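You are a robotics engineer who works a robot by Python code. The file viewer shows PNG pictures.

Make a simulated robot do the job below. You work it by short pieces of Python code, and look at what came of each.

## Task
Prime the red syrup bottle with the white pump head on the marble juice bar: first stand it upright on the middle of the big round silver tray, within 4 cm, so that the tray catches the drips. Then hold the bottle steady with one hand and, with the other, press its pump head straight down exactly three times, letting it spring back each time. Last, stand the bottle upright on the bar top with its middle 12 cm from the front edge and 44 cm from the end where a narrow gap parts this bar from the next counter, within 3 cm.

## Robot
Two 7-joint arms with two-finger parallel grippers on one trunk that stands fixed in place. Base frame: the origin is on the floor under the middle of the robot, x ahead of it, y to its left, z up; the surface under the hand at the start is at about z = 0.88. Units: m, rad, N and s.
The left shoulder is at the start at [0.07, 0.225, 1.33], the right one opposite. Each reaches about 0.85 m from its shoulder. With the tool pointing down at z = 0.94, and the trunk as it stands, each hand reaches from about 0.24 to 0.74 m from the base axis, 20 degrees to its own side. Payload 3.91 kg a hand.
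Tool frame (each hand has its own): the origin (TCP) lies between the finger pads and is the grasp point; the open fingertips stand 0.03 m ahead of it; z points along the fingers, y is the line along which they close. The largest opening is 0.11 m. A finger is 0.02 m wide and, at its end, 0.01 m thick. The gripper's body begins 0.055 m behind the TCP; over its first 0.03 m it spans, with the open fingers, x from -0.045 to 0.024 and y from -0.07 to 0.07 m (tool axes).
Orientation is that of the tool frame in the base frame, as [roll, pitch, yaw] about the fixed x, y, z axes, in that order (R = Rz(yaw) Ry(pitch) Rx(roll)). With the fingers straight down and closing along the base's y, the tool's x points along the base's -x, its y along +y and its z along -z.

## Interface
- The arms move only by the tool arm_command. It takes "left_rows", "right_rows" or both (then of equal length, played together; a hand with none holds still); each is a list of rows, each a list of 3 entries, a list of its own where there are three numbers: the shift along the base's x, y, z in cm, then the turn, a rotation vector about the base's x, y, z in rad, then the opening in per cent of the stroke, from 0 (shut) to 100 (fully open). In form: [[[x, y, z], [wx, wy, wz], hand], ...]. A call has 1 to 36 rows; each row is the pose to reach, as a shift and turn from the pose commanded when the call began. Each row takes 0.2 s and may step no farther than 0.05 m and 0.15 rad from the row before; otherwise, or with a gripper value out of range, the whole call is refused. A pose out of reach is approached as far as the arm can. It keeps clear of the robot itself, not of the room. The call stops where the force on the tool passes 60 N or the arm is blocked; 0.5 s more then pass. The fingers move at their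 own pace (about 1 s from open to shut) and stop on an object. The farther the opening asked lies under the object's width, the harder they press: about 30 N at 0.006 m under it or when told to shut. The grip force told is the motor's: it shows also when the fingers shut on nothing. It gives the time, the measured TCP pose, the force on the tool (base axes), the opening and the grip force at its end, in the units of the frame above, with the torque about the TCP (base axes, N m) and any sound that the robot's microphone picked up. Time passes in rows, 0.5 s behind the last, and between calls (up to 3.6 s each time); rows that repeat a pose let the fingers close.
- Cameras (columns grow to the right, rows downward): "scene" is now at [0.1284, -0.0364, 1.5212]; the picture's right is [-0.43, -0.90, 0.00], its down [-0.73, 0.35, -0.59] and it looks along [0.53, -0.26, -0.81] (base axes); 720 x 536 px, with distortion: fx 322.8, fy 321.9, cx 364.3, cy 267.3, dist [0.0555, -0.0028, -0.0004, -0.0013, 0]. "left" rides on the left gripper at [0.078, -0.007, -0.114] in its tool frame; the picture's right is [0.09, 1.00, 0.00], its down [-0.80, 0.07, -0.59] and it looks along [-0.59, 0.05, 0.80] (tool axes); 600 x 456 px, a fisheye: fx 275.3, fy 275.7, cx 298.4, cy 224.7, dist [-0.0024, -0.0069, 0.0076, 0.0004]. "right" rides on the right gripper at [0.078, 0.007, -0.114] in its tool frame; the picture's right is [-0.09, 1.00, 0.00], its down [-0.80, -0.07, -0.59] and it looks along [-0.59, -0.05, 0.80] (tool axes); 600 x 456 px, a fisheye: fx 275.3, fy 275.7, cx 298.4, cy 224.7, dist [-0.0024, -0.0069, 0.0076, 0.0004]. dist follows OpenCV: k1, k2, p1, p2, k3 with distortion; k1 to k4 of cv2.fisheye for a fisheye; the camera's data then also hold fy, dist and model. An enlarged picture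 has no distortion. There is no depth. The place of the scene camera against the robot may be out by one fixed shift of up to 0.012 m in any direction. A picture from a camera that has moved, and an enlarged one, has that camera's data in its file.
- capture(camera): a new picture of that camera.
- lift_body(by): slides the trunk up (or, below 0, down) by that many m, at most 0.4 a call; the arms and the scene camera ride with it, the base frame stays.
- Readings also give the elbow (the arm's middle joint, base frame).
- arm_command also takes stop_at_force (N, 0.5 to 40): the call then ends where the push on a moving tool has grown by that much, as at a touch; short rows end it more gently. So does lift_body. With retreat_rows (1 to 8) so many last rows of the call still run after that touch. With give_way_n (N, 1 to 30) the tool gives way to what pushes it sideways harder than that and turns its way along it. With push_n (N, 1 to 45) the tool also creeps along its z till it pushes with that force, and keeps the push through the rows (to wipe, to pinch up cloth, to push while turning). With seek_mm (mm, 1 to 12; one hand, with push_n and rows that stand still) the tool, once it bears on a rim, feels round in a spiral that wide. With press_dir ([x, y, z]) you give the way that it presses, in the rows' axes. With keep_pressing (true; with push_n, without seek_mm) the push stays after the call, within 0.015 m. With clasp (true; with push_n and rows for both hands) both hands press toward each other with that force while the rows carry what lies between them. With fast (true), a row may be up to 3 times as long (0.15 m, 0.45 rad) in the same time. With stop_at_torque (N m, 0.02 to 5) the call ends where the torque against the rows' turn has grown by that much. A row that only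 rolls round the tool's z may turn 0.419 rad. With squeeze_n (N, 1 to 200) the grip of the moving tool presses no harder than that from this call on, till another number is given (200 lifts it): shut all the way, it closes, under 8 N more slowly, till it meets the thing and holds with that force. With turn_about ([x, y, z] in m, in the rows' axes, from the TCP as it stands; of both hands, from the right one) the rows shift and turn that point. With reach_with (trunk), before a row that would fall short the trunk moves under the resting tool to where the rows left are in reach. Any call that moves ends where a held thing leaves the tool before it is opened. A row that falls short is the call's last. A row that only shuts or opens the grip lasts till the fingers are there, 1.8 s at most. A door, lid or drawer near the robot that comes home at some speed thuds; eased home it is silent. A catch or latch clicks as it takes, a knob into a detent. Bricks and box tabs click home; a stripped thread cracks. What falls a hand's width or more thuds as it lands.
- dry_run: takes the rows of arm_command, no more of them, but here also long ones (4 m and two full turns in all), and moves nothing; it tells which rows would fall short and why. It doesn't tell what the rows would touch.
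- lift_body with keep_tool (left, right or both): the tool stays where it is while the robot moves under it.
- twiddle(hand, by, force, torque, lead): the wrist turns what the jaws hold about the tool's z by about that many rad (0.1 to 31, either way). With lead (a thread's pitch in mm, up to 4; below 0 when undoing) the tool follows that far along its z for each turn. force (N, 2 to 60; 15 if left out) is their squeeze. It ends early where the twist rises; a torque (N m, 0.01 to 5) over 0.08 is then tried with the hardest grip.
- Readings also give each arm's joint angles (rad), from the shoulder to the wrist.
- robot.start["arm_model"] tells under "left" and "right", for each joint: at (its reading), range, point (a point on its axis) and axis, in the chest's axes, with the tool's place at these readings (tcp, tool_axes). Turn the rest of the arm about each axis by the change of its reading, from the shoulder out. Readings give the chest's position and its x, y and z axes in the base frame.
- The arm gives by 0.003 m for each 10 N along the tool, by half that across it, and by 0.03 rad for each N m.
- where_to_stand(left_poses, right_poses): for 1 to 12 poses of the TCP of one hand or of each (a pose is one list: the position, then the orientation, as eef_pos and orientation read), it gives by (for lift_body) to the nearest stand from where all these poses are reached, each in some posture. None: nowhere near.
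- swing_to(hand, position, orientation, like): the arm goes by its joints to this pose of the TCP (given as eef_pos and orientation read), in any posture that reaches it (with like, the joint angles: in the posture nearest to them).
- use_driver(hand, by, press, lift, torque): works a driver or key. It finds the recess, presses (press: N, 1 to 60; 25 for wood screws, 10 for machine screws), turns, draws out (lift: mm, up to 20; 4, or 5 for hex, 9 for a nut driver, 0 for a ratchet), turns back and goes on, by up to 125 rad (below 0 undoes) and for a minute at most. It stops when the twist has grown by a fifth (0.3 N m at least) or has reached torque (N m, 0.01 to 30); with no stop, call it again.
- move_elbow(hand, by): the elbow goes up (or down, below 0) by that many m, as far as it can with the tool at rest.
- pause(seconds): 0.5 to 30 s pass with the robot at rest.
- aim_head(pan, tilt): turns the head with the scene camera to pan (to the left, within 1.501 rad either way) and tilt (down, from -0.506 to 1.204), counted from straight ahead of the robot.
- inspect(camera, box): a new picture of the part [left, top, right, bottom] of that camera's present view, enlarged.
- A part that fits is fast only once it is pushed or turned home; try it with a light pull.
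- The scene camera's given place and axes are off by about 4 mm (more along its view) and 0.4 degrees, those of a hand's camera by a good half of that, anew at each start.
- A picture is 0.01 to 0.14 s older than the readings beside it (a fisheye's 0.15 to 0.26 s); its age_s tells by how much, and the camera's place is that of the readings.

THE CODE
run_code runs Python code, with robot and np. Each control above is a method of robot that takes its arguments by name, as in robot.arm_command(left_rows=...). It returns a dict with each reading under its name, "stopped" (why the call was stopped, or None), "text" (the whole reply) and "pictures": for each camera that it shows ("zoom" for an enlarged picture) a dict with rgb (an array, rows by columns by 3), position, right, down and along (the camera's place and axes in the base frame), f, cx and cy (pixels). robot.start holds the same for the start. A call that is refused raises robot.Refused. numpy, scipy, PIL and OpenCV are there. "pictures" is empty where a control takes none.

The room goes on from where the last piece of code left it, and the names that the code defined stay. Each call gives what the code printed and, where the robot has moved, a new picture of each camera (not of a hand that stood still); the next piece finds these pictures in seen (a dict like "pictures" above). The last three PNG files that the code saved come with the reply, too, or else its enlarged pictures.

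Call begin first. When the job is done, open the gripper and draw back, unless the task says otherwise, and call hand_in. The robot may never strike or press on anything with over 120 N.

Request:
begin()

```text
The code runs in /workdir/runs/start0.
time_s: 0.0
left_eef_pos: [0.4338, 0.0903, 1.3433]
left_orientation: [-3.141, 0.002, 3.141]
left_force: [-0.4, -0.6, -0.1]
left_torque: [0.02, 0.04, -0.02]
left_opening: 0.11
left_finger_force: 0.0
left_joint angles: [2.635, 0.326, -2.065, 1.663, -1.461, 0.97, 2.7]
left_elbow: [0.2202, 0.3057, 1.5775]
right_eef_pos: [0.404, -0.2732, 1.3346]
right_orientation: [3.141, -0.001, -3.141]
right_force: [0.3, 0.0, -0.6]
right_torque: [0.01, 0.01, -0.04]
right_opening: 0.11
right_finger_force: 0.1
right_joint angles: [-0.106, 2.555, 0.515, 1.911, -1.365, 0.995, 2.356]
right_elbow: [0.1144, -0.3833, 1.5819]
trunk travel left (down, up): [-0.825, 0.115]
chest position: [0.0045, -0.0009, 1.3293]
chest axes: [[1.0, 0.0004, -0.0033], [-0.0004, 1.0, 0.0008], [0.0033, -0.0008, 1.0]]
head pan, tilt: [-0.449, 0.934]
at 0 s; pictures: scene, right, left
```

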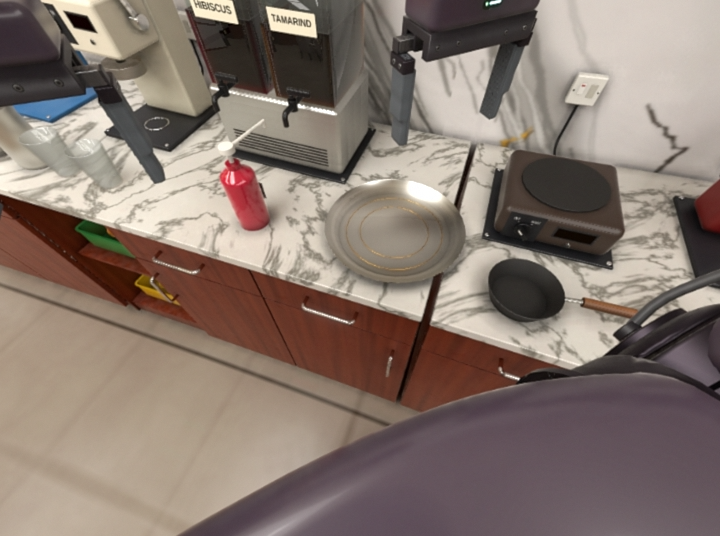

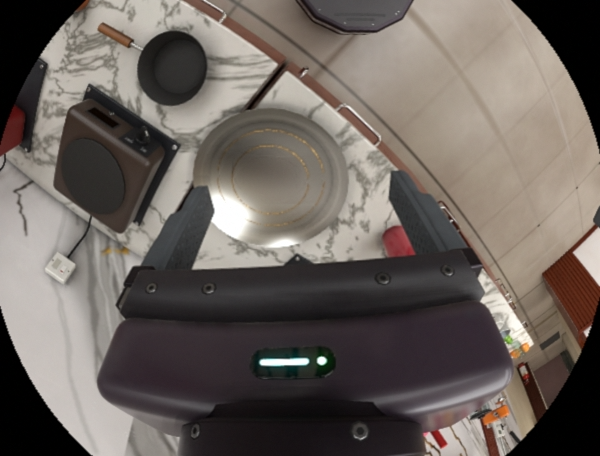

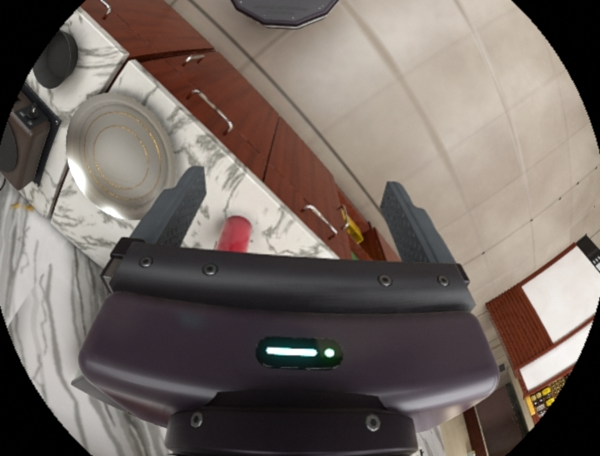

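```python
import json
s=robot.start
print(s.keys())
for k,v in s['pictures'].items():
    print(k,{a:(b if a!='rgb' else b.shape) for a,b in v.items()})
print(s['arm_model'])
r=robot.inspect(camera='scene',box=[190,100,310,240])
print(r['text'])
print({a:(b if a!='rgb' else b.shape) for a,b in r['pictures']['zoom'].items()})
r2=robot.inspect(camera='scene',box=[300,130,500,340])
```

```text
dict_keys(['stopped', 'text', 'time_s', 'left_eef_pos', 'left_orientation', 'left_force', 'left_torque', 'left_opening', 'left_finger_force', 'left_joint angles', 'left_elbow', 'right_eef_pos', 'right_orientation', 'right_force', 'right_torque', 'right_opening', 'right_finger_force', 'right_joint angles', 'right_elbow', 'trunk travel left (down, up)', 'chest position', 'chest axes', 'head pan, tilt', 'pictures', 'arm_model'])
scene {'position': array([ 0.1284, -0.0364,  1.5212]), 'right': array([-4.338e-01, -9.010e-01,  7.000e-04]), 'down': array([-0.7263,  0.3492, -0.592 ]), 'along': array([ 0.5332, -0.2573, -0.8059]), 'f': 322.8, 'cx': 364.3, 'cy': 267.3, 'fy': 321.9, 'dist': array([ 0.0555, -0.0028, -0.0004, -0.0013,  0.    ]), 'model': 'radial', 'age_s': 0.022, 'rgb': (536, 720, 3)}
right {'position': array([ 0.3261, -0.2665,  1.4496]), 'right': array([8.520e-02, 9.964e-01, 6.000e-04]), 'down': array([ 0.8027, -0.0689,  0.5925]), 'along': array([ 0.5903, -0.05  , -0.8056]), 'f': 275.3, 'cx': 298.4, 'cy': 224.7, 'fy': 275.7, 'dist': array([-0.0024, -0.0069,  0.0076,  0.0004]), 'model': 'fisheye', 'age_s': 0.211, 'rgb': (456, 600, 3)}
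left {'position': array([0.3569, 0.0833, 1.458 ]), 'right': array([-8.810e-02,  9.961e-01,  1.000e-04]), 'down': array([0.8007, 0.0707, 0.5949]), 'along': array([ 0.5925,  0.0525, -0.8038]), 'f': 275.3, 'cx': 298.4, 'cy': 224.7, 'fy': 275.7, 'dist': array([-0.0024, -0.0069,  0.0076,  0.0004]), 'model': 'fisheye', 'age_s': 0.174, 'rgb': (456, 600, 3)}
{'left': {'at': [2.63492, 0.32655, -2.0656, 1.66382, -1.46136, 0.96988, 2.69933], 'range': [[-1.15192, 2.96706], [-0.40143, 2.56563], [-2.56563, 2.56563], [0.03491, 2.51327], [-1.46608, 1.46608], [-2.00713, 2.00713], [-3.00197, 3.00197]], 'point': [[0.0657, 0.156, 0.0003], [0.0657, 0.226, 0.0002], [0.1068, 0.2549, 0.0749], [0.2138, 0.3057, 0.2494], [0.3685, 0.0655, 0.2494], [0.4246, 0.092, 0.2073], [0.4249, 0.092, 0.1523]], 'axis': [[0.0, -1.0, 0.0008], [-0.8759, 0.0004, 0.4824], [-0.4569, -0.3214, -0.8294], [0.6974, 0.4493, -0.5583], [-0.5063, -0.2425, -0.8276], [-0.4281, 0.9037, -0.0029], [-0.0057, 0.0005, 1.0]], 'slides': [False, False, False, False, False, False, False], 'tcp': [0.4257, 0.0919, 0.0173], 'tool_axes': [[-1.0, -0.0001, -0.0057], [-0.0001, 1.0, -0.0005], [0.0057, -0.0005, -1.0]]}, 'right': {'at': [-0.10716, 2.55464, 0.514, 1.91079, -1.36502, 0.99554, 2.35532], 'range': [[-1.15192, 2.96706], [-0.40143, 2.56563], [-2.56563, 2.56563], [0.03491, 2.51327], [-1.46608, 1.46608], [-2.00713, 2.00713], [-3.00197, 3.00197]], 'point': [[0.0657, -0.154, 0.0005], [0.0657, -0.224, 0.0006], [0.0734, -0.2738, 0.0751], [0.1094, -0.3818, 0.2528], [0.3491, -0.2268, 0.2393], [0.3938, -0.2714, 0.1987], [0.3941, -0.2714, 0.1437]], 'axis': [[0.0, -1.0, 0.0008], [-0.9946, 0.0001, 0.1036], [0.0863, -0.5532, 0.8286], [-0.439, 0.7255, 0.5301], [0.3796, -0.3849, 0.8413], [0.7075, 0.7067, 0.0041], [0.0058, 0.0, -1.0]], 'slides': [False,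 False, False, False, False, False, False], 'tcp': [0.3949, -0.2714, 0.0087], 'tool_axes': [[-1.0, -0.0003, -0.0058], [-0.0003, 1.0, 0.0], [0.0058, 0.0, -1.0]]}}
3.91 times; it has an f, cx and cy of its own
{'position': array([ 0.1284, -0.0364,  1.5212]), 'right': array([-4.338e-01, -9.010e-01,  7.000e-04]), 'down': array([-0.7263,  0.3492, -0.592 ]), 'along': array([ 0.5332, -0.2573, -0.8059]), 'f': 1262.0, 'cx': 798.8, 'cy': 645.0, 'age_s': 0.022, 'rgb': (540, 720, 3)}
at 0 s; pictures: 002_zoom.png, 003_zoom.png
```

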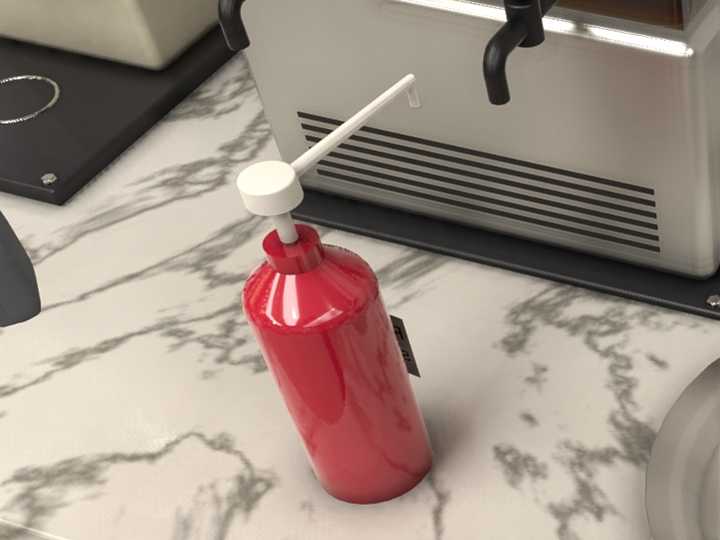

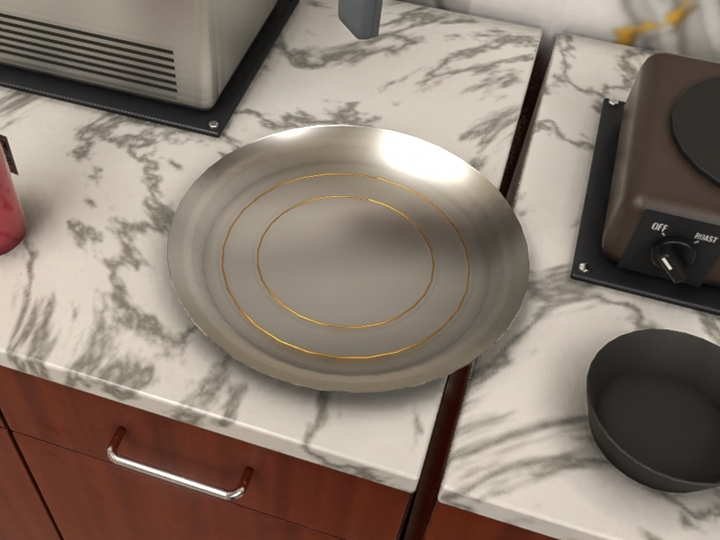

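```python
import cv2
from PIL import Image, ImageDraw
from scipy.spatial.transform import Rotation as Rot
from scipy.optimize import least_squares
np.set_printoptions(precision=4,suppress=True)
def Kof(p): return np.array([[p['f'],0,p['cx']],[0,p.get('fy',p['f']),p['cy']],[0,0,1.]])
def Rof(p):
    R=np.array([p['right'],p['down'],p['along']],float).T
    u,_,vt=np.linalg.svd(R); return u@vt
def rays(p,uv):
    uv=np.array(uv,float).reshape(-1,1,2)
    m=p.get('model')
    if m=='fisheye': n=cv2.fisheye.undistortPoints(uv,Kof(p),np.array(p['dist'],float).reshape(4,1)).reshape(-1,2)
    elif m=='radial': n=cv2.undistortPoints(uv,Kof(p),np.array(p['dist'],float)).reshape(-1,2)
    else: n=(uv.reshape(-1,2)-[p['cx'],p['cy']])/[p['f'],p.get('fy',p['f'])]
    d=np.c_[n,np.ones(len(n))]@Rof(p).T
    return d/np.linalg.norm(d,axis=1,keepdims=True)
def onz(p,uv,z):
    d=rays(p,uv);o=np.array(p['position'])
    return o+d*((z-o[2])/d[:,2])[:,None]
def proj(p,P):
    P=np.array(P,float).reshape(-1,3)
    c=(P-np.array(p['position']))@Rof(p)
    m=p.get('model')
    if m=='fisheye':
        r=np.hypot(c[:,0],c[:,1]);th=np.arctan2(r,c[:,2]);k=p['dist']
        td=th*(1+k[0]*th**2+k[1]*th**4+k[2]*th**6+k[3]*th**8)
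        n=c[:,:2]*(td/np.maximum(r,1e-9))[:,None]
        return n*[p['f'],p['fy']]+[p['cx'],p['cy']]
    if m=='radial':
        return cv2.projectPoints(c.reshape(-1,1,3),np.zeros(3),np.zeros(3),Kof(p),np.array(p['dist'],float))[0].reshape(-1,2)
    return c[:,:2]/c[:,2:]*[p['f'],p.get('fy',p['f'])]+[p['cx'],p['cy']]
def tri(obs):
    A=np.zeros((3,3));b=np.zeros(3);L=[]
    for p,uv in obs:
        d=rays(p,uv)[0];o=np.array(p['position']);M=np.eye(3)-np.outer(d,d);A+=M;b+=M@o;L.append((M,o))
    x=np.linalg.solve(A,b)
    return x,[float(np.linalg.norm(M@(x-o))) for M,o in L]
S0=s['pictures']['scene'];L0=s['pictures']['left'];R0=s['pictures']['right']
Z1=r['pictures']['zoom'];Z2=r2['pictures']['zoom']
print('corner',onz(Z2,[[414,492],[439,500],[541,33],[557,35],[0,364]],0.88))
print('front edge',onz(S0,[[0,194],[100,221],[200,250],[300,281],[420,319],[432,324],[560,366]],0.88))
print('tray',onz(Z2,[[167,250],[529,265],[345,124],[345,392],[345,261]],0.90))
print('bottle base',onz(Z1,[[372,503],[432,462],[320,485]],0.88))
print(tri([(Z2,[414,492]),(R0,[285,69]),(L0,[132,60])]))
rr=robot.inspect(camera='right',box=[180,40,380,260]);ZR=rr['pictures']['zoom']
rl=robot.inspect(camera='left',box=[50,40,270,260]);ZL=rl['pictures']['zoom']
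```

```text
corner [[ 0.3664 -0.2882  0.88  ]
 [ 0.3509 -0.3033  0.88  ]
 [ 0.8695 -0.7943  0.88  ]
 [ 0.8566 -0.8106  0.88  ]
 [ 0.65   -0.0065  0.88  ]]
front edge [[ 1.2104  0.5505  0.88  ]
 [ 0.9923  0.3223  0.88  ]
 [ 0.7811  0.1089  0.88  ]
 [ 0.5824 -0.0854  0.88  ]
 [ 0.372  -0.2902  0.88  ]
 [ 0.3504 -0.3073  0.88  ]
 [ 0.166  -0.4847  0.88  ]]
tray [[ 0.7    -0.1973  0.9   ]
 [ 0.524  -0.5163  0.9   ]
 [ 0.7961 -0.456   0.9   ]
 [ 0.4701 -0.2768  0.9   ]
 [ 0.6086 -0.3529  0.9   ]]
bottle base [[ 0.7887 -0.0294  0.88  ]
 [ 0.8091 -0.0774  0.88  ]
 [ 0.8211 -0.0011  0.88  ]]
(array([ 0.367 , -0.2939,  0.8671]), [0.004132597668675281, 0.004291464121261261, 0.0017647946206363343])
at 0 s; pictures: 004_zoom.png, 005_zoom.png
```

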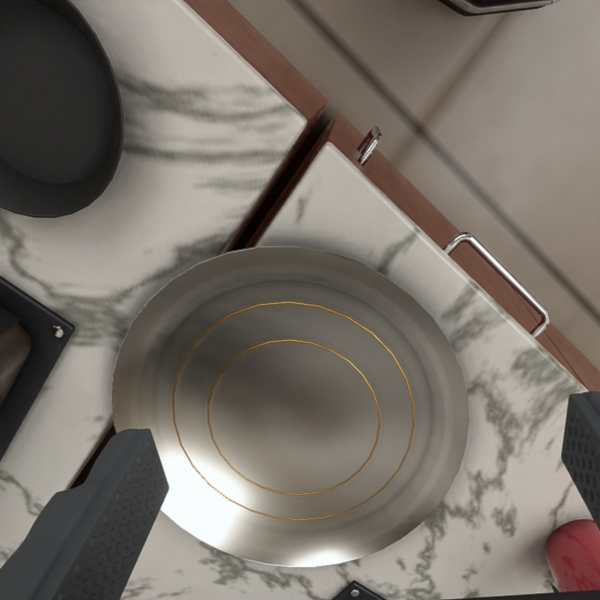

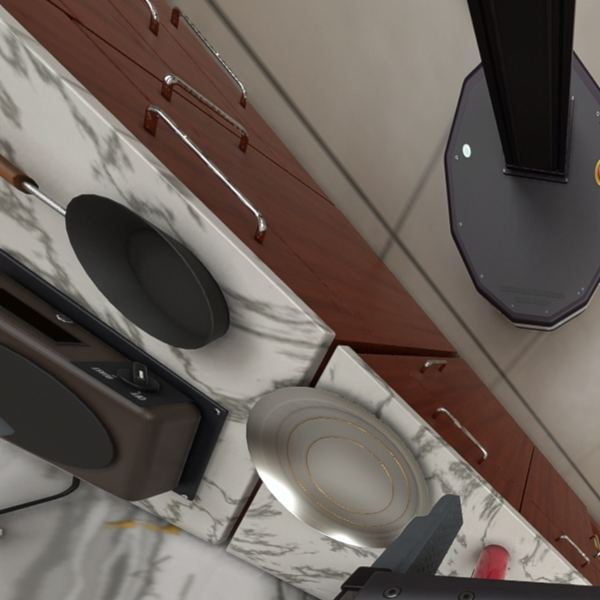

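```python
a=robot.aim_head(pan=0.35,tilt=0.55)
print(a['text'])
S1=robot.capture(camera='scene')['pictures']['scene']
Image.fromarray(S1['rgb']).save('s1.png')
a=robot.aim_head(pan=-0.9,tilt=0.6)
S2=robot.capture(camera='scene')['pictures']['scene']
Image.fromarray(S2['rgb']).save('s2.png')
a=robot.aim_head(pan=-0.15,tilt=0.70)
S3=robot.capture(camera='scene')['pictures']['scene']
print(S3['position'])
```

```text
time_s: 1.5
left_eef_pos: [0.4341, 0.09, 1.3434]
left_orientation: [-3.141, 0.0, 3.141]
left_force: [-0.1, 0.0, -0.4]
left_torque: [-0.02, -0.01, -0.01]
left_opening: 0.11
left_finger_force: 0.1
left_joint angles: [2.634, 0.325, -2.066, 1.662, -1.463, 0.97, 2.697]
left_elbow: [0.2161, 0.3019, 1.579]
right_eef_pos: [0.4037, -0.2733, 1.3348]
right_orientation: [3.141, -0.003, -3.14]
right_force: [-0.2, 0.3, 0.2]
right_torque: [0.01, 0.0, 0.04]
right_opening: 0.11
right_finger_force: 0.1
right_joint angles: [-0.106, 2.555, 0.513, 1.909, -1.367, 0.997, 2.354]
right_elbow: [0.1144, -0.3833, 1.5819]
trunk travel left (down, up): [-0.825, 0.115]
chest position: [0.0046, -0.0009, 1.3293]
chest axes: [[1.0, 0.0, -0.0033], [0.0, 1.0, 0.0007], [0.0033, -0.0007, 1.0]]
head pan, tilt: [0.351, 0.55]
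[ 0.149  -0.0155  1.542 ]
at 5 s; pictures: scene, s1.png, s2.png
```

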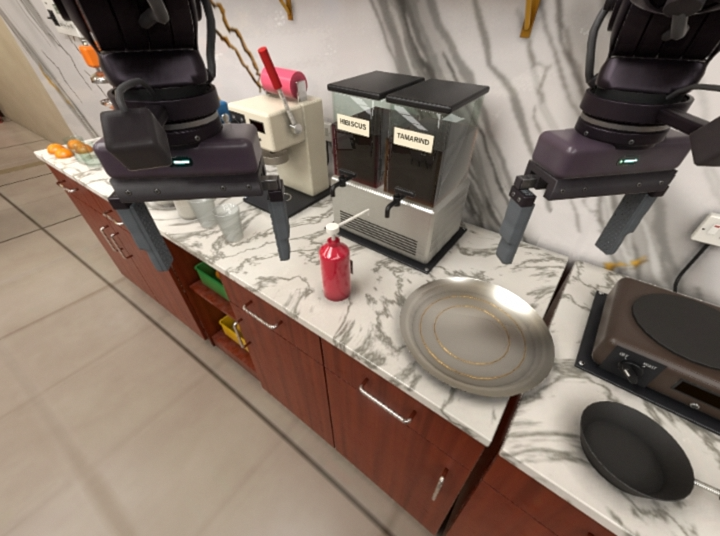

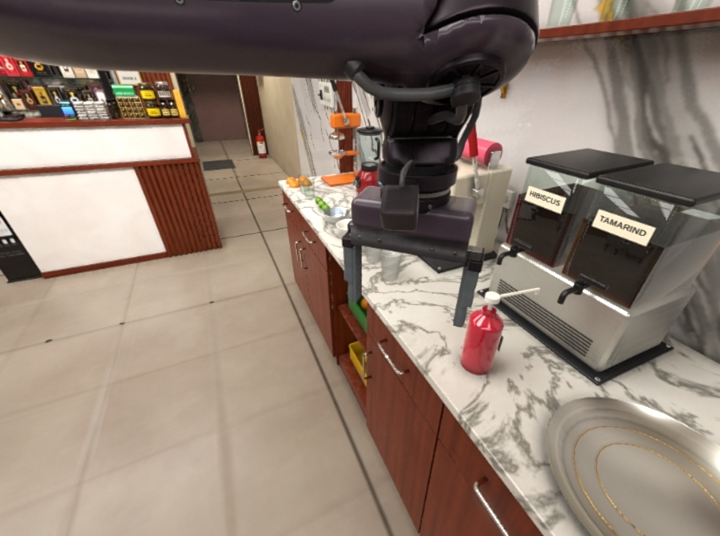

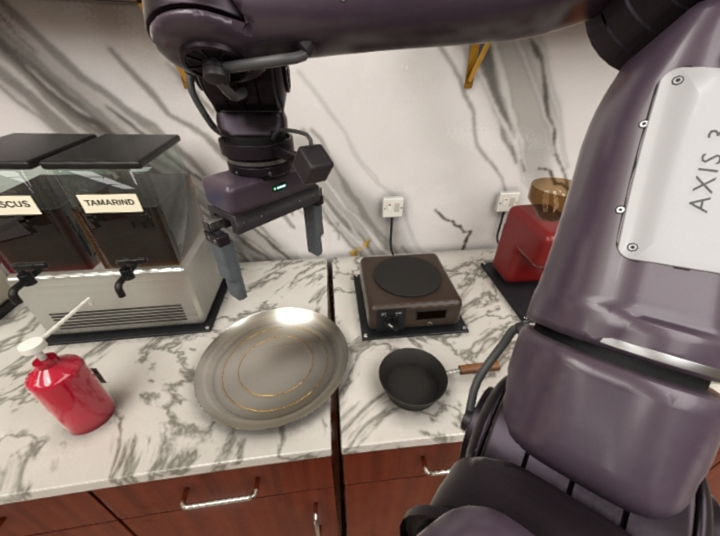

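```python
Z3=robot.inspect(camera='scene',box=[290,195,410,315])['pictures']['zoom']
Z4=robot.inspect(camera='scene',box=[390,260,580,460])['pictures']['zoom']
AM=s['arm_model']
def fk(hand,q,chest=(0.0045,-0.0009,1.3293),full=False):
    m=AM[hand];R=np.eye(3);t=np.zeros(3);pts=[]
    CR=np.array(s['chest axes']).T
    for i in range(7):
        ax=np.array(m['axis'][i]);ax=ax/np.linalg.norm(ax);p=np.array(m['point'][i])
        pts.append(R@p+t)
        Ri=Rot.from_rotvec(ax*(q[i]-m['at'][i])).as_matrix()
        t=R@(p-Ri@p)+t;R=R@Ri
    P=CR@(R@np.array(m['tcp'])+t)+chest
    T=CR@R@np.array(m['tool_axes']).T
    if full: return P,T,np.array([CR@x+chest for x in pts])
    return P,T
for h in ['left','right']:
    print(fk(h,s[h+'_joint angles'],full=True))
print(a['text'])
```

```text
(array([0.4303, 0.0908, 1.3455]), array([[-1.    , -0.0006,  0.003 ],
       [-0.0006,  1.    , -0.0003],
       [-0.003 , -0.0003, -1.    ]]), array([[0.0701, 0.1551, 1.3295],
       [0.0701, 0.2251, 1.3295],
       [0.1114, 0.2539, 1.4041],
       [0.219 , 0.3045, 1.5783],
       [0.3737, 0.0643, 1.5778],
       [0.4297, 0.0908, 1.5355],
       [0.4299, 0.0908, 1.4805]]))
(array([ 0.3996, -0.2719,  1.337 ]), array([[-1.    , -0.001 ,  0.0045],
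       [-0.001 ,  1.    ,  0.0001],
       [-0.0045,  0.0001, -1.    ]]), array([[ 0.0703, -0.1549,  1.3295],
       [ 0.0703, -0.2249,  1.3295],
       [ 0.0782, -0.2747,  1.404 ],
       [ 0.1146, -0.3828,  1.5816],
       [ 0.3541, -0.2274,  1.5677],
       [ 0.3987, -0.2719,  1.527 ],
       [ 0.399 , -0.2719,  1.472 ]]))
time_s: 4.9
left_eef_pos: [0.4341, 0.09, 1.3434]
left_orientation: [-3.141, 0.0, 3.141]
left_force: [0.0, -0.7, 0.9]
left_torque: [0.03, -0.02, 0.01]
left_opening: 0.11
left_finger_force: 0.0
left_joint angles: [2.634, 0.325, -2.066, 1.662, -1.463, 0.97, 2.697]
left_elbow: [0.2161, 0.3019, 1.579]
right_eef_pos: [0.4037, -0.2733, 1.3349]
right_orientation: [3.141, -0.003, -3.141]
right_force: [0.1, -0.6, 0.6]
right_torque: [-0.01, 0.0, 0.01]
right_opening: 0.11
right_finger_force: 0.0
right_joint angles: [-0.106, 2.555, 0.513, 1.909, -1.367, 0.997, 2.354]
right_elbow: [0.1144, -0.3833, 1.5819]
trunk travel left (down, up): [-0.825, 0.115]
chest position: [0.0046, -0.0009, 1.3293]
chest axes: [[1.0, 0.0, -0.0033], [0.0, 1.0, 0.0008], [0.0033, -0.0008, 1.0]]
head pan, tilt: [-0.152, 0.7]
at 5 s; pictures: 013_zoom.png, 014_zoom.png
```

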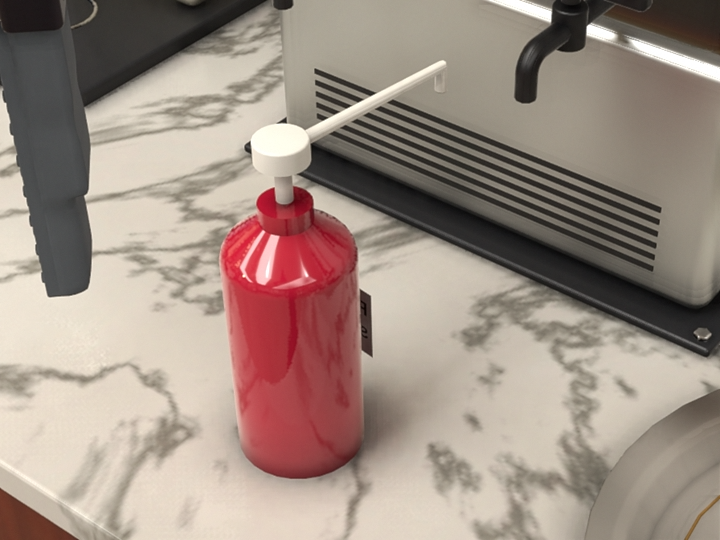

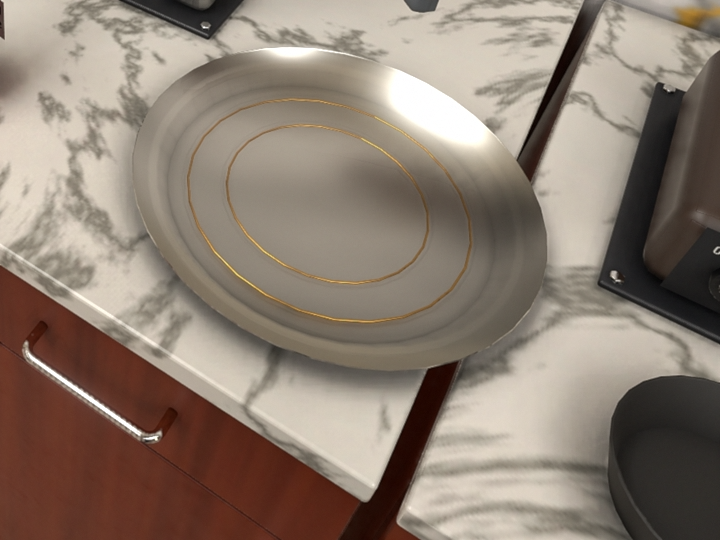

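```python
def goldpix(p,box,thr=35):
    im=p['rgb'].astype(int);m=(im[...,0]-im[...,2]>thr+15)&(im[...,1]-im[...,2]>thr-5)&(im[...,0]>120)
    ys,xs=np.nonzero(m);k=(xs>box[0])&(xs<box[2])&(ys>box[1])&(ys<box[3])
    return np.c_[xs[k],ys[k]]
G=[(Z2,goldpix(Z2,[210,165,480,365])),(Z4,goldpix(Z4,[180,90,480,330])),(ZR,goldpix(ZR,[165,295,425,525])),(ZL,goldpix(ZL,[280,410,410,525],25))]
print([len(g[1]) for g in G])
def res(x,G):
    out=[]
    for p,uv in G:
        P=onz(p,uv,x[2]);d=np.hypot(P[:,0]-x[0],P[:,1]-x[1])
        e=np.where(abs(d-x[3])<abs(d-x[4]),d-x[3],d-x[4]);out.append(e/np.sqrt(len(e)/300))
    return np.concatenate(out)
f=least_squares(res,[0.61,-0.355,0.88,0.09,0.125],args=(G,),loss='soft_l1',f_scale=0.002)
print(f.x,np.median(abs(f.fun)))
for g in G:
    ff=least_squares(lambda y:res([y[0],y[1],f.x[2],y[2],y[3]],[g]),f.x[[0,1,3,4]],loss='soft_l1',f_scale=0.002);print(ff.x)
print('corner',tri([(Z2,[415,490]),(Z4,[370,498]),(ZR,[329,143]),(ZL,[340,346])]))
print('screw',tri([(Z2,[213,125]),(Z4,[205,26]),(ZR,[354,593])]))
print('screw',tri([(Z2,[585,266]),(Z4,[616,275]),(ZR,[58,330]),(ZL,[218,410])]))
for z in [0.87,0.88]:
    print(z,onz(Z3,[[240,440],[362,430],[303,477]],z))
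```

```text
[1736, 2490, 845, 145]
[ 0.6077 -0.3505  0.9054  0.0877  0.123 ] 0.0005931104789598837
[ 0.6089 -0.3526  0.0881  0.1233]
[ 0.6093 -0.3491  0.0879  0.123 ]
[ 0.6021 -0.3531  0.0859  0.1201]
[ 0.6007 -0.3402  0.0857  0.1201]
corner (array([ 0.3684, -0.2906,  0.8781]), [0.00013435338436004968, 0.0025151961362236356, 0.0016272892560740895, 0.0011286112685892262])
screw (array([ 0.8429, -0.311 ,  0.9114]), [0.0027504624024649064, 0.004199977943776747, 0.006174704436072972])
screw (array([ 0.4908, -0.5534,  0.9055]), [0.006297799795731691, 0.004208516341457887, 0.0016694938455852537, 0.009397463027673202])
0.87 [[ 0.8366  0.0017  0.87  ]
 [ 0.8339 -0.0784  0.87  ]
 [ 0.7971 -0.0362  0.87  ]]
0.88 [[ 0.8264  0.0014  0.88  ]
 [ 0.8237 -0.0775  0.88  ]
 [ 0.7874 -0.0359  0.88  ]]
at 5 s; pictures: none, as the robot has not moved
```

```python
def atxy(p,uv,xy):
    d=rays(p,uv)[0];o=np.array(p['position']);t=((np.array(xy)-o[:2])@d[:2])/(d[:2]@d[:2]);return o+t*d
B=np.array([0.826,-0.038])
for n,uv in [('top',[281,139]),('headbot',[283,160]),('collar top',[285,201]),('shoulder',[289,254])]:
    print(n,atxy(Z3,uv,B))
print('tip',onz(Z3,[[443,65]],1.105),onz(Z1,[[411,78]],1.105))
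def side(yaw,pitch=0.0,up=True):
    # fingers along yaw, pitched down by pitch; camera on top if up
    z=np.array([np.cos(yaw)*np.cos(pitch),np.sin(yaw)*np.cos(pitch),-np.sin(pitch)])
    x=np.array([np.cos(yaw)*np.sin(pitch),np.sin(yaw)*np.sin(pitch),np.cos(pitch)])
    if not up:x=-x
    return np.c_[x,np.cross(z,x),z]
def rpy(R): return Rot.from_matrix(R).as_euler('xyz').tolist()
def pose(P,R): return [float(v) for v in P]+rpy(R)
for hand in ['left','right']:
  for nm,P in [('start',[0.826,-0.038,0.97]),('tray',[0.607,-0.35,0.98]),('end',[0.764,-0.064,0.97])]:
    out=[]
    for yaw in [-60,-45,-30,-15,0,15,30,45]:
        w=robot.where_to_stand(**{hand+'_poses':[pose(P,side(np.radians(yaw),0.1))]})
        out.append((yaw,w.get('by',w['text'][:40])))
    print(hand,nm,out)
print(w)
```

```text
top [ 0.826  -0.0394  1.1059]
headbot [ 0.8259 -0.0396  1.0921]
collar top [ 0.826  -0.039   1.0644]
shoulder [ 0.826  -0.039   1.0267]
tip [[ 0.8927 -0.1402  1.105 ]] [[ 0.8934 -0.1422  1.105 ]]
left start [(-60, None), (-45, None), (-30, -0.3), (-15, -0.3), (0, -0.3), (15, None), (30, None), (45, None)]
left tray [(-60, -0.3), (-45, -0.3), (-30, None), (-15, None), (0, None), (15, None), (30, None), (45, None)]
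left end [(-60, -0.3), (-45, -0.3), (-30, -0.3), (-15, -0.3), (0, -0.3), (15, -0.3), (30, None), (45, None)]
right start [(-60, None), (-45, None), (-30, None), (-15, -0.3), (0, -0.3), (15, -0.3), (30, -0.3), (45, -0.3)]
right tray [(-60, -0.1), (-45, 0.0), (-30, 0.0), (-15, 0.0), (0, 0.0), (15, 0.0), (30, -0.1), (45, -0.1)]
right end [(-60, None), (-45, None), (-30, -0.3), (-15, -0.3), (0, -0.3), (15, -0.3), (30, -0.3), (45, -0.3)]
{'stopped': None, 'text': 'by: -0.3', 'by': -0.3, 'pictures': {}}
at 5 s; pictures: scene
```

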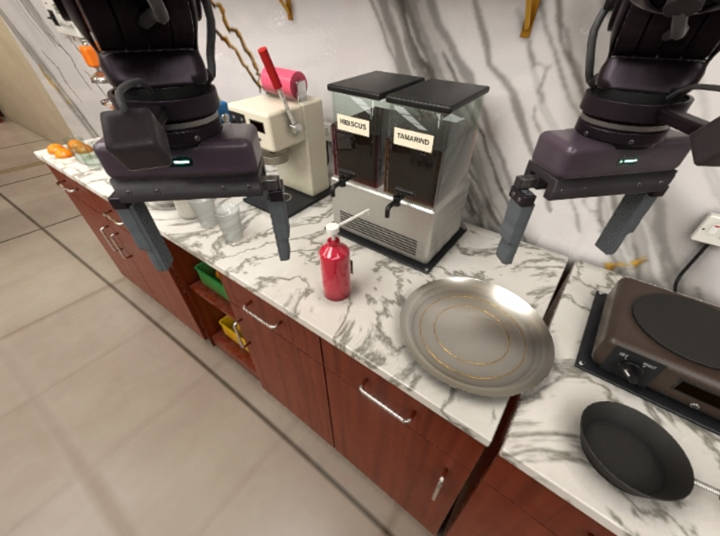

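```python
def ik(hand,P,R,q0,cz,w0=0.002):
    m=AM[hand];lo,hi=np.array(m['range']).T
    def f(q):
        p,T=fk(hand,q,chest=(0.0045,-0.0009,cz))
        return np.r_[p-P,0.2*Rot.from_matrix(T@R.T).as_rotvec(),w0*(q-q0)]
    o=least_squares(f,np.clip(q0,lo+1e-3,hi-1e-3),bounds=(lo,hi))
    return o.x,np.linalg.norm(o.fun[:3]),np.linalg.norm(o.fun[3:6])/0.2
rng=np.random.default_rng(0)
def allik(hand,P,R,cz,n=14):
    lo,hi=np.array(AM[hand]['range']).T;out=[]
    for i in range(n):
        q0=rng.uniform(lo,hi);q,e,er=ik(hand,np.array(P),R,q0,cz,1e-4)
        if e<0.003 and er<0.02: out.append(q)
    return out
for nm,P,yaw in [('start',[0.826,-0.038,0.995],-19),('tray',[0.607,-0.35,1.0],-47)]:
    print(nm)
    for q in allik('left',P,side(np.radians(yaw),0.0),1.03):
        print(np.round(q,2),fk('left',q,(0.0045,-0.0009,1.03),True)[2][3])
for pit in [90,75,60,45,30]:
    out=[]
    for up in [True,False]:
        R=side(np.radians(-13),np.radians(pit),up)
        tip=np.array([0.607,-0.35,1.12]);P=tip-0.03*R[:,2]
        w=robot.where_to_stand(left_poses=[pose([0.607,-0.35,1.0],side(np.radians(-47),0))]*2,right_poses=[pose(P+[0,0,0.03],R),pose(P-[0,0,0.03],R)])
        out.append(w['by'])
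    print(pit,out)
```

```text
start
[ 1.94 -0.08 -2.57  0.91  0.03 -0.46 -0.52] [0.3539 0.1912 1.1233]
[ 1.01 -0.22 -0.31  0.91  0.02 -0.35 -3.  ] [0.3268 0.1541 0.8907]
[ 0.98 -0.35 -0.06  0.91 -0.   -0.35  3.  ] [0.3151 0.1209 0.8907]
[ 1.39  0.15 -1.35  0.91  0.07 -0.4  -1.86] [0.3656 0.2493 0.9803]
[ 1.13 -0.01 -0.76  0.91  0.05 -0.37 -2.49] [0.3475 0.2091 0.9155]
[ 1.45  0.16 -1.47  0.91  0.07 -0.41 -1.73] [0.3676 0.2522 0.9963]
[ 1.01 -0.21 -0.33  0.91  0.02 -0.35 -2.98] [0.3277 0.1567 0.8912]
[ 1.68  0.13 -1.93  0.91  0.07 -0.43 -1.25] [0.3689 0.2458 1.0555]
tray
[ 1.42 -0.27 -1.49  1.01  0.06 -0.45 -1.78] [0.3512 0.1264 0.9899]
[ 1.1  -0.37 -1.05  1.01  0.04 -0.42 -2.4 ] [0.318  0.1007 0.9143]
[ 1.94 -0.4  -2.18  1.01  0.05 -0.49 -0.78] [0.3259 0.094  1.1182]
[ 1.43 -0.27 -1.5   1.01  0.06 -0.45 -1.76] [0.3515 0.1266 0.9919]
[ 1.92 -0.38 -2.15  1.01  0.05 -0.49 -0.82] [0.329  0.0971 1.1137]
[ 1.67 -0.28 -1.82  1.01  0.06 -0.47 -1.31] [0.3516 0.1223 1.0542]
code7:25: UserWarning: Gimbal lock detected. Setting third angle to zero since it is not possible to uniquely determine all angles.
  w=robot.where_to_stand(left_poses=[pose([0.607,-0.35,1.0],side(np.radians(-47),0))]*2,right_poses=[pose(P+[0,0,0.03],R),pose(P-[0,0,0.03],R)])
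90 [None, None]
75 [-0.2, -0.2]
60 [-0.3, -0.3]
45 [-0.3, -0.3]
30 [-0.3, -0.3]
at 5 s; pictures: scene
```

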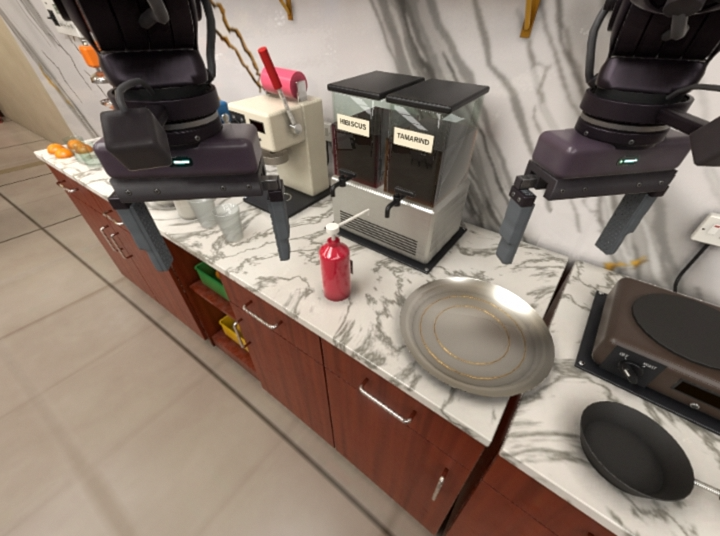

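```python
import warnings;warnings.filterwarnings('ignore')
qL=np.array([1.67,-0.28,-1.82,1.01,0.06,-0.47,-1.31]);qR=np.array(s['right_joint angles'])
for cz in [1.03,1.08,1.13,1.18,1.23]:
    print('cz',cz)
    for pit in [0,10,20]:
        q,e,er=ik('left',np.array([0.607,-0.35,1.0]),side(np.radians(-45),np.radians(pit)),qL,cz,3e-4)
        print('  L tray',pit,np.round(q,2),round(e,4),round(er,3))
        q,e,er=ik('left',np.array([0.826,-0.038,0.995]),side(np.radians(-19),np.radians(pit)),qL,cz,3e-4)
        print('  L start',pit,np.round(q,2),round(e,4),round(er,3))
    for pit in [90,80,70]:
        R=side(np.radians(-13),np.radians(pit),False)
        q,e,er=ik('right',np.array([0.607,-0.35,1.14])-0.03*R[:,2],R,qR,cz,3e-4)
        print('  R',pit,np.round(q,2),round(e,4),round(er,3))
```

```text
cz 1.03
  L tray 0 [ 1.67 -0.3  -1.81  1.01  0.05 -0.51 -1.31] 0.0 0.0
  L start 0 [ 1.65  0.14 -1.88  0.91  0.07 -0.43 -1.3 ] 0.0 0.0
  L tray 10 [ 1.72 -0.31 -1.7   0.98 -0.24 -0.44 -1.25] 0.0 0.0
  L start 10 [ 1.7   0.13 -1.79  0.88 -0.2  -0.36 -1.25] 0.0 0.0
  L tray 20 [ 1.78 -0.37 -1.62  0.86 -0.49 -0.32 -1.19] 0.0 0.0
  L start 20 [ 1.75  0.06 -1.74  0.75 -0.45 -0.23 -1.22] 0.0 0.0
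  R 90 [-0.5   2.57  0.74  1.08 -1.47  0.76  2.12] 0.0473 0.404
  R 80 [-0.49  2.57  0.78  1.09 -1.47  0.67  2.13] 0.0325 0.28
  R 70 [-0.49  2.57  0.82  1.11 -1.47  0.58  2.15] 0.0178 0.156
cz 1.08
  L tray 0 [ 1.59 -0.32 -1.9   0.97  0.15 -0.52 -1.33] 0.0 0.0
  L start 0 [ 1.58  0.11 -1.93  0.86  0.17 -0.43 -1.31] 0.0 0.0
  L tray 10 [ 1.64 -0.31 -1.78  0.98 -0.13 -0.46 -1.28] 0.0 0.0
  L start 10 [ 1.63  0.12 -1.85  0.87 -0.11 -0.37 -1.26] 0.0 0.0
  L tray 20 [ 1.69 -0.36 -1.69  0.89 -0.4  -0.36 -1.22] 0.0 0.0
  L start 20 [ 1.67  0.07 -1.78  0.78 -0.37 -0.27 -1.23] 0.0 0.0
  R 90 [-0.57  2.57  0.73  1.09 -1.47  0.75  2.13] 0.0374 0.322
  R 80 [-0.56  2.57  0.77  1.11 -1.47  0.66  2.14] 0.0227 0.198
  R 70 [-0.55  2.57  0.81  1.14 -1.47  0.56  2.17] 0.0083 0.073
cz 1.13
  L tray 0 [ 1.5  -0.36 -2.    0.9   0.25 -0.51 -1.35] 0.0 0.0
  L start 0 [ 1.48  0.07 -1.98  0.77  0.26 -0.42 -1.32] 0.0 0.0
  L tray 10 [ 1.55 -0.34 -1.87  0.94 -0.03 -0.46 -1.3 ] 0.0 0.0
  L start 10 [ 1.54  0.09 -1.9   0.82 -0.01 -0.37 -1.28] 0.0 0.0
  L tray 20 [ 1.56 -0.36 -1.71  0.88 -0.31 -0.4  -1.33] 0.0 0.0
  L start 20 [ 1.59  0.06 -1.82  0.76 -0.27 -0.28 -1.25] 0.0 0.0
  R 90 [-0.65  2.57  0.74  1.1  -1.47  0.73  2.13] 0.0284 0.245
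  R 80 [-0.64  2.57  0.78  1.12 -1.47  0.63  2.16] 0.0138 0.121
  R 70 [-0.62  2.57  0.8   1.17 -1.45  0.54  2.21] 0.0 0.0
cz 1.18
  L tray 0 [ 1.35 -0.4  -2.02  0.77  0.35 -0.45 -1.45] 0.0 0.0
  L start 0 [ 1.37 -0.   -2.02  0.61  0.34 -0.37 -1.31] 0.0 0.0
  L tray 10 [ 1.46 -0.37 -1.96  0.85  0.07 -0.45 -1.33] 0.0 0.0
  L start 10 [ 1.45  0.04 -1.94  0.72  0.08 -0.35 -1.29] 0.0 0.0
  L tray 20 [ 1.51 -0.39 -1.84  0.83 -0.21 -0.38 -1.28] 0.0 0.0
  L start 20 [ 1.5   0.03 -1.86  0.7  -0.18 -0.28 -1.27] 0.0 0.0
  R 90 [-0.75  2.57  0.76  1.09 -1.47  0.69  2.13] 0.0203 0.175
  R 80 [-0.74  2.57  0.81  1.12 -1.47  0.6   2.17] 0.0057 0.05
  R 70 [-0.55  2.56  0.58  1.38 -1.17  0.59  2.42] 0.0 0.0
cz 1.23
  L tray 0 [ 1.03 -0.4  -1.64  0.65  0.4  -0.2  -1.99] 0.0057 0.015
  L start 0 [ 1.22 -0.16 -2.08  0.28  0.39 -0.26 -1.25] 0.0 0.0
  L tray 10 [ 1.25 -0.4  -1.88  0.72  0.17 -0.37 -1.57] 0.0 0.0
  L start 10 [ 1.34 -0.04 -1.97  0.55  0.16 -0.29 -1.3 ] 0.0 0.0
  L tray 20 [ 1.29 -0.4  -1.72  0.73 -0.1  -0.38 -1.59] 0.0 0.0
  L start 20 [ 1.4  -0.03 -1.89  0.57 -0.09 -0.24 -1.29] 0.0 0.0
  R 90 [-0.86  2.57  0.8   1.07 -1.47  0.65  2.13] 0.0132 0.113
  R 80 [-0.81  2.57  0.78  1.15 -1.4   0.59  2.22] 0.0 0.0
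  R 70 [-0.55  2.55  0.47  1.5  -0.99  0.54  2.54] 0.0 0.0
at 5 s; pictures: none, as the robot has not moved
```

```python
for cz in [1.13,1.18]:
    for pit in [90,80,70]:
        R=side(np.radians(-13),np.radians(pit),False)
        sols=allik('right',np.array([0.607,-0.35,1.145])-0.03*R[:,2],R,cz,16)
        print(cz,pit,len(sols))
        for q in sols[:6]: print('   ',np.round(q,2),fk('right',q,(0.0045,-0.0009,cz),True)[2][3])
```

```text
1.13 90 0
1.13 80 0
1.13 70 7
    [ 2.52  0.57 -2.33  1.15 -1.47  0.54  2.19] [ 0.2342 -0.3741  1.3333]
    [ 2.52  0.57 -2.33  1.15 -1.47  0.54  2.19] [ 0.2342 -0.3741  1.3333]
    [ 2.52  0.57 -2.33  1.15 -1.47  0.54  2.19] [ 0.2342 -0.3741  1.3333]
    [ 2.52  0.57 -2.33  1.15 -1.47  0.54  2.19] [ 0.2342 -0.3741  1.3333]
    [ 2.52  0.57 -2.33  1.15 -1.47  0.54  2.19] [ 0.2342 -0.3741  1.3333]
    [ 2.49 -0.23  2.19  1.23  1.25  0.73 -2.32] [ 0.2591 -0.1737  1.3585]
1.18 90 0
1.18 80 2
    [ 2.31 -0.12  2.15  1.01  1.46  0.76 -2.12] [ 0.299  -0.205   1.3743]
    [ 2.4   0.45 -2.48  1.   -1.47  0.75  2.11] [ 0.2672 -0.3443  1.3735]
1.18 70 6
    [ 2.32 -0.34  1.98  1.32  1.34  0.48 -2.33] [ 0.2875 -0.1429  1.3712]
    [-0.66  2.48  0.83  1.31 -1.38  0.45  2.3 ] [ 0.2318 -0.3981  1.3655]
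    [ 2.22 -0.36  1.82  1.28  1.47  0.36 -2.27] [ 0.3022 -0.1375  1.3505]
    [ 2.41  0.7  -2.17  1.27 -1.47  0.36  2.26] [ 0.2397 -0.406   1.3502]
    [ 2.33 -0.33  1.99  1.32  1.33  0.49 -2.33] [ 0.2863 -0.1435  1.3728]
    [ 2.41  0.7  -2.17  1.27 -1.47  0.36  2.26] [ 0.2397 -0.406   1.3502]
at 5 s; pictures: none, as the robot has not moved
```

```python
ST={}
def upd(a):
    for k in a:
        if k.startswith('left_') or k.startswith('right_') or k.startswith('chest') or k=='time_s': ST[k]=a[k]
    return a
upd(s)
def cur(h): return np.array(ST[h+'_eef_pos']),Rot.from_euler('xyz',ST[h+'_orientation']).as_matrix()
def brief(a,hs=('left','right')):
    print('t',a['time_s'],'stopped',a['stopped'],'chest',a.get('chest position'))
    for h in hs:
        print(' ',h,a[h+'_eef_pos'],a[h+'_orientation'],'F',a[h+'_force'],'T',a[h+'_torque'],'open',a[h+'_opening'],a[h+'_finger_force'],'q',a[h+'_joint angles'])
    extra=[l for l in a['text'].split('\n') if not (l.startswith('left_') or l.startswith('right_') or l.startswith('time_s') or l.startswith('chest') or l.startswith('trunk travel') or l.startswith('head pan'))]
    if extra: print('  >>',extra)
def mkrows(h,P,R,op,step=0.02,rstep=0.08,n=None):
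    p0,R0=cur(h);d=np.array(P)-p0;w=Rot.from_matrix(R@R0.T).as_rotvec() if R is not None else np.zeros(3)
    if n is None: n=int(max(1,np.ceil(np.linalg.norm(d)/step),np.ceil(np.linalg.norm(w)/rstep)))
    return [[(100*d*(i+1)/n).tolist(),(w*(i+1)/n).tolist(),op] for i in range(n)]
rows=mkrows('right',[0.36,-0.48,1.36],None,100)
print(robot.dry_run(right_rows=rows)['text'])
a=upd(robot.arm_command(right_rows=rows));brief(a);RA=a['pictures']['right']
a=upd(robot.lift_body(by=-0.15));brief(a)
RB=robot.capture(camera='right')['pictures']['right']
Rg=side(np.radians(-19),np.radians(12))
Ppre=np.array([0.826,-0.038,1.10])-0.22*np.array([np.cos(np.radians(-19)),np.sin(np.radians(-19)),0])
q,e,er=ik('left',Ppre,Rg,np.array([1.6,0.3,-1.9,1.4,0,-0.6,-1.3]),1.18,1e-3);print(Ppre,q,e,er,fk('left',q,(0.0045,0,1.18),True)[2])
```

```text
right hand would fall short: row 9, 10, 11 (row 9: joint 2, 5 at its end (1 is at the shoulder); short by 0.02 m and 0.0 rad; another posture of the arm reaches the last pose; with reach_with the robot looks for a place from which the rows are in reach)
t 7.4 stopped None chest [0.0044, -0.0008, 1.3298]
  left [0.4338, 0.0886, 1.3444] [-3.141, 0.0, 3.141] F [-0.5, 0.2, 1.2] T [0.04, 0.03, 0.01] open 0.11 0.0 q [2.634, 0.325, -2.066, 1.66, -1.463, 0.97, 2.697]
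  right [0.3701, -0.4226, 1.3518] [3.136, 0.008, -3.141] F [-0.8, 0.0, -0.3] T [0.0, 0.0, 0.01] open 0.11 0.1 q [0.098, 2.543, 0.049, 1.766, -1.484, 0.983, 1.792]
  >> ['right hand out of reach, approached as far as the arm can: row 9 (row 9: joint 2, 5 at its end (1 is at the shoulder); short by 0.02 m and 0.0 rad)', "right joints allow a turn about the tool's z of: [1.047, -4.712]"]
Traceback (most recent call last):
  File "code10", line 21, in <module>
    a=upd(robot.arm_command(right_rows=rows));brief(a);RA=a['pictures']['right']
                                                          ~~~~~~~~~~~~~^^^^^^^^^
KeyError: 'right'
at 7 s; pictures: scene, right
```

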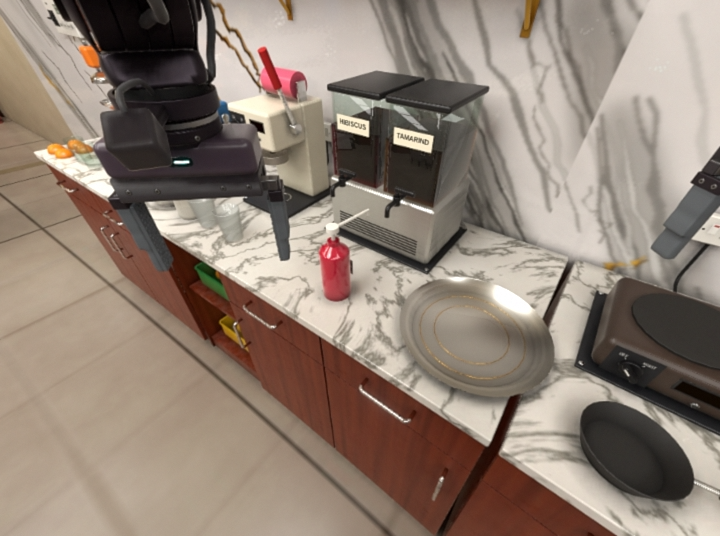

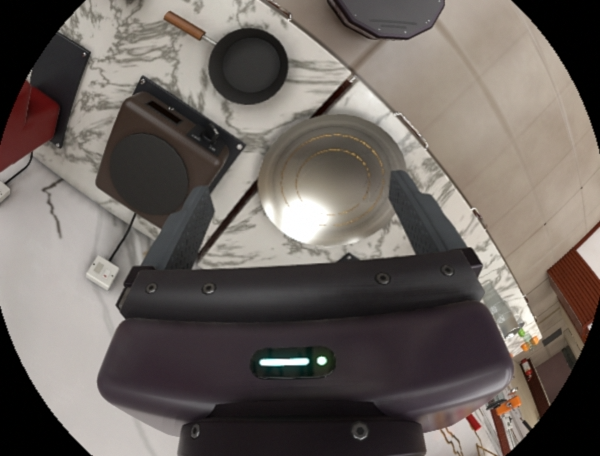

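```python
RA=seen['right'];SA=seen['scene']
ZRA=robot.inspect(camera='right',box=[240,50,440,260])['pictures']['zoom']
a=upd(robot.lift_body(by=-0.15));brief(a)
RB=robot.capture(camera='right')['pictures']['right']
ZRB=robot.inspect(camera='right',box=[220,10,480,270])['pictures']['zoom']
Rg=side(np.radians(-19),np.radians(12))
Ppre=np.array([0.826,-0.038,1.10])-0.22*np.array([np.cos(np.radians(-19)),np.sin(np.radians(-19)),0])
q,e,er=ik('left',Ppre,Rg,np.array([1.6,0.3,-1.9,1.4,0,-0.6,-1.3]),1.18,1e-3);print(Ppre,q,e,er,fk('left',q,(0.0045,0,1.18),True)[2])
q0=np.array(ST['left_joint angles'])
for t in np.linspace(0,1,7): print(fk('left',q0+(q-q0)*t,(0.0045,0,1.18))[0])
```

```text
t 9.8 stopped None chest [0.0032, -0.0014, 1.1808]
  left [0.435, 0.0897, 1.1952] [-3.141, 0.002, 3.141] F [-0.7, 1.1, -1.1] T [-0.01, -0.01, -0.01] open 0.11 0.1 q [2.635, 0.325, -2.068, 1.66, -1.463, 0.972, 2.695]
  right [0.3698, -0.423, 1.2031] [3.136, 0.008, -3.141] F [0.7, 0.2, -1.0] T [0.02, 0.02, 0.02] open 0.11 0.1 q [0.098, 2.559, 0.038, 1.77, -1.463, 0.997, 1.801]
[0.618  0.0336 1.1   ] [ 1.7494  0.7471 -1.8262  1.9848 -0.2244 -0.8445 -1.2225] 4.164288753403569e-06 1.8083837886802668e-05 [[0.0701 0.156  1.1802]
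 [0.0701 0.226  1.1802]
 [0.1351 0.2872 1.192 ]
 [0.3005 0.4157 1.2167]
 [0.4171 0.1594 1.1687]
 [0.4423 0.095  1.1396]
 [0.4931 0.0775 1.1281]]
[0.4308 0.0924 1.1963]
[0.4853 0.0763 1.1489]
[0.5295 0.0452 1.1135]
[0.5629 0.0128 1.0952]
[ 0.588  -0.0062  1.0926]
[ 0.6068 -0.0003  1.0981]
[0.618  0.0345 1.1   ]
at 10 s; pictures: scene, right, left, 078_zoom.png, 081_zoom.png
```

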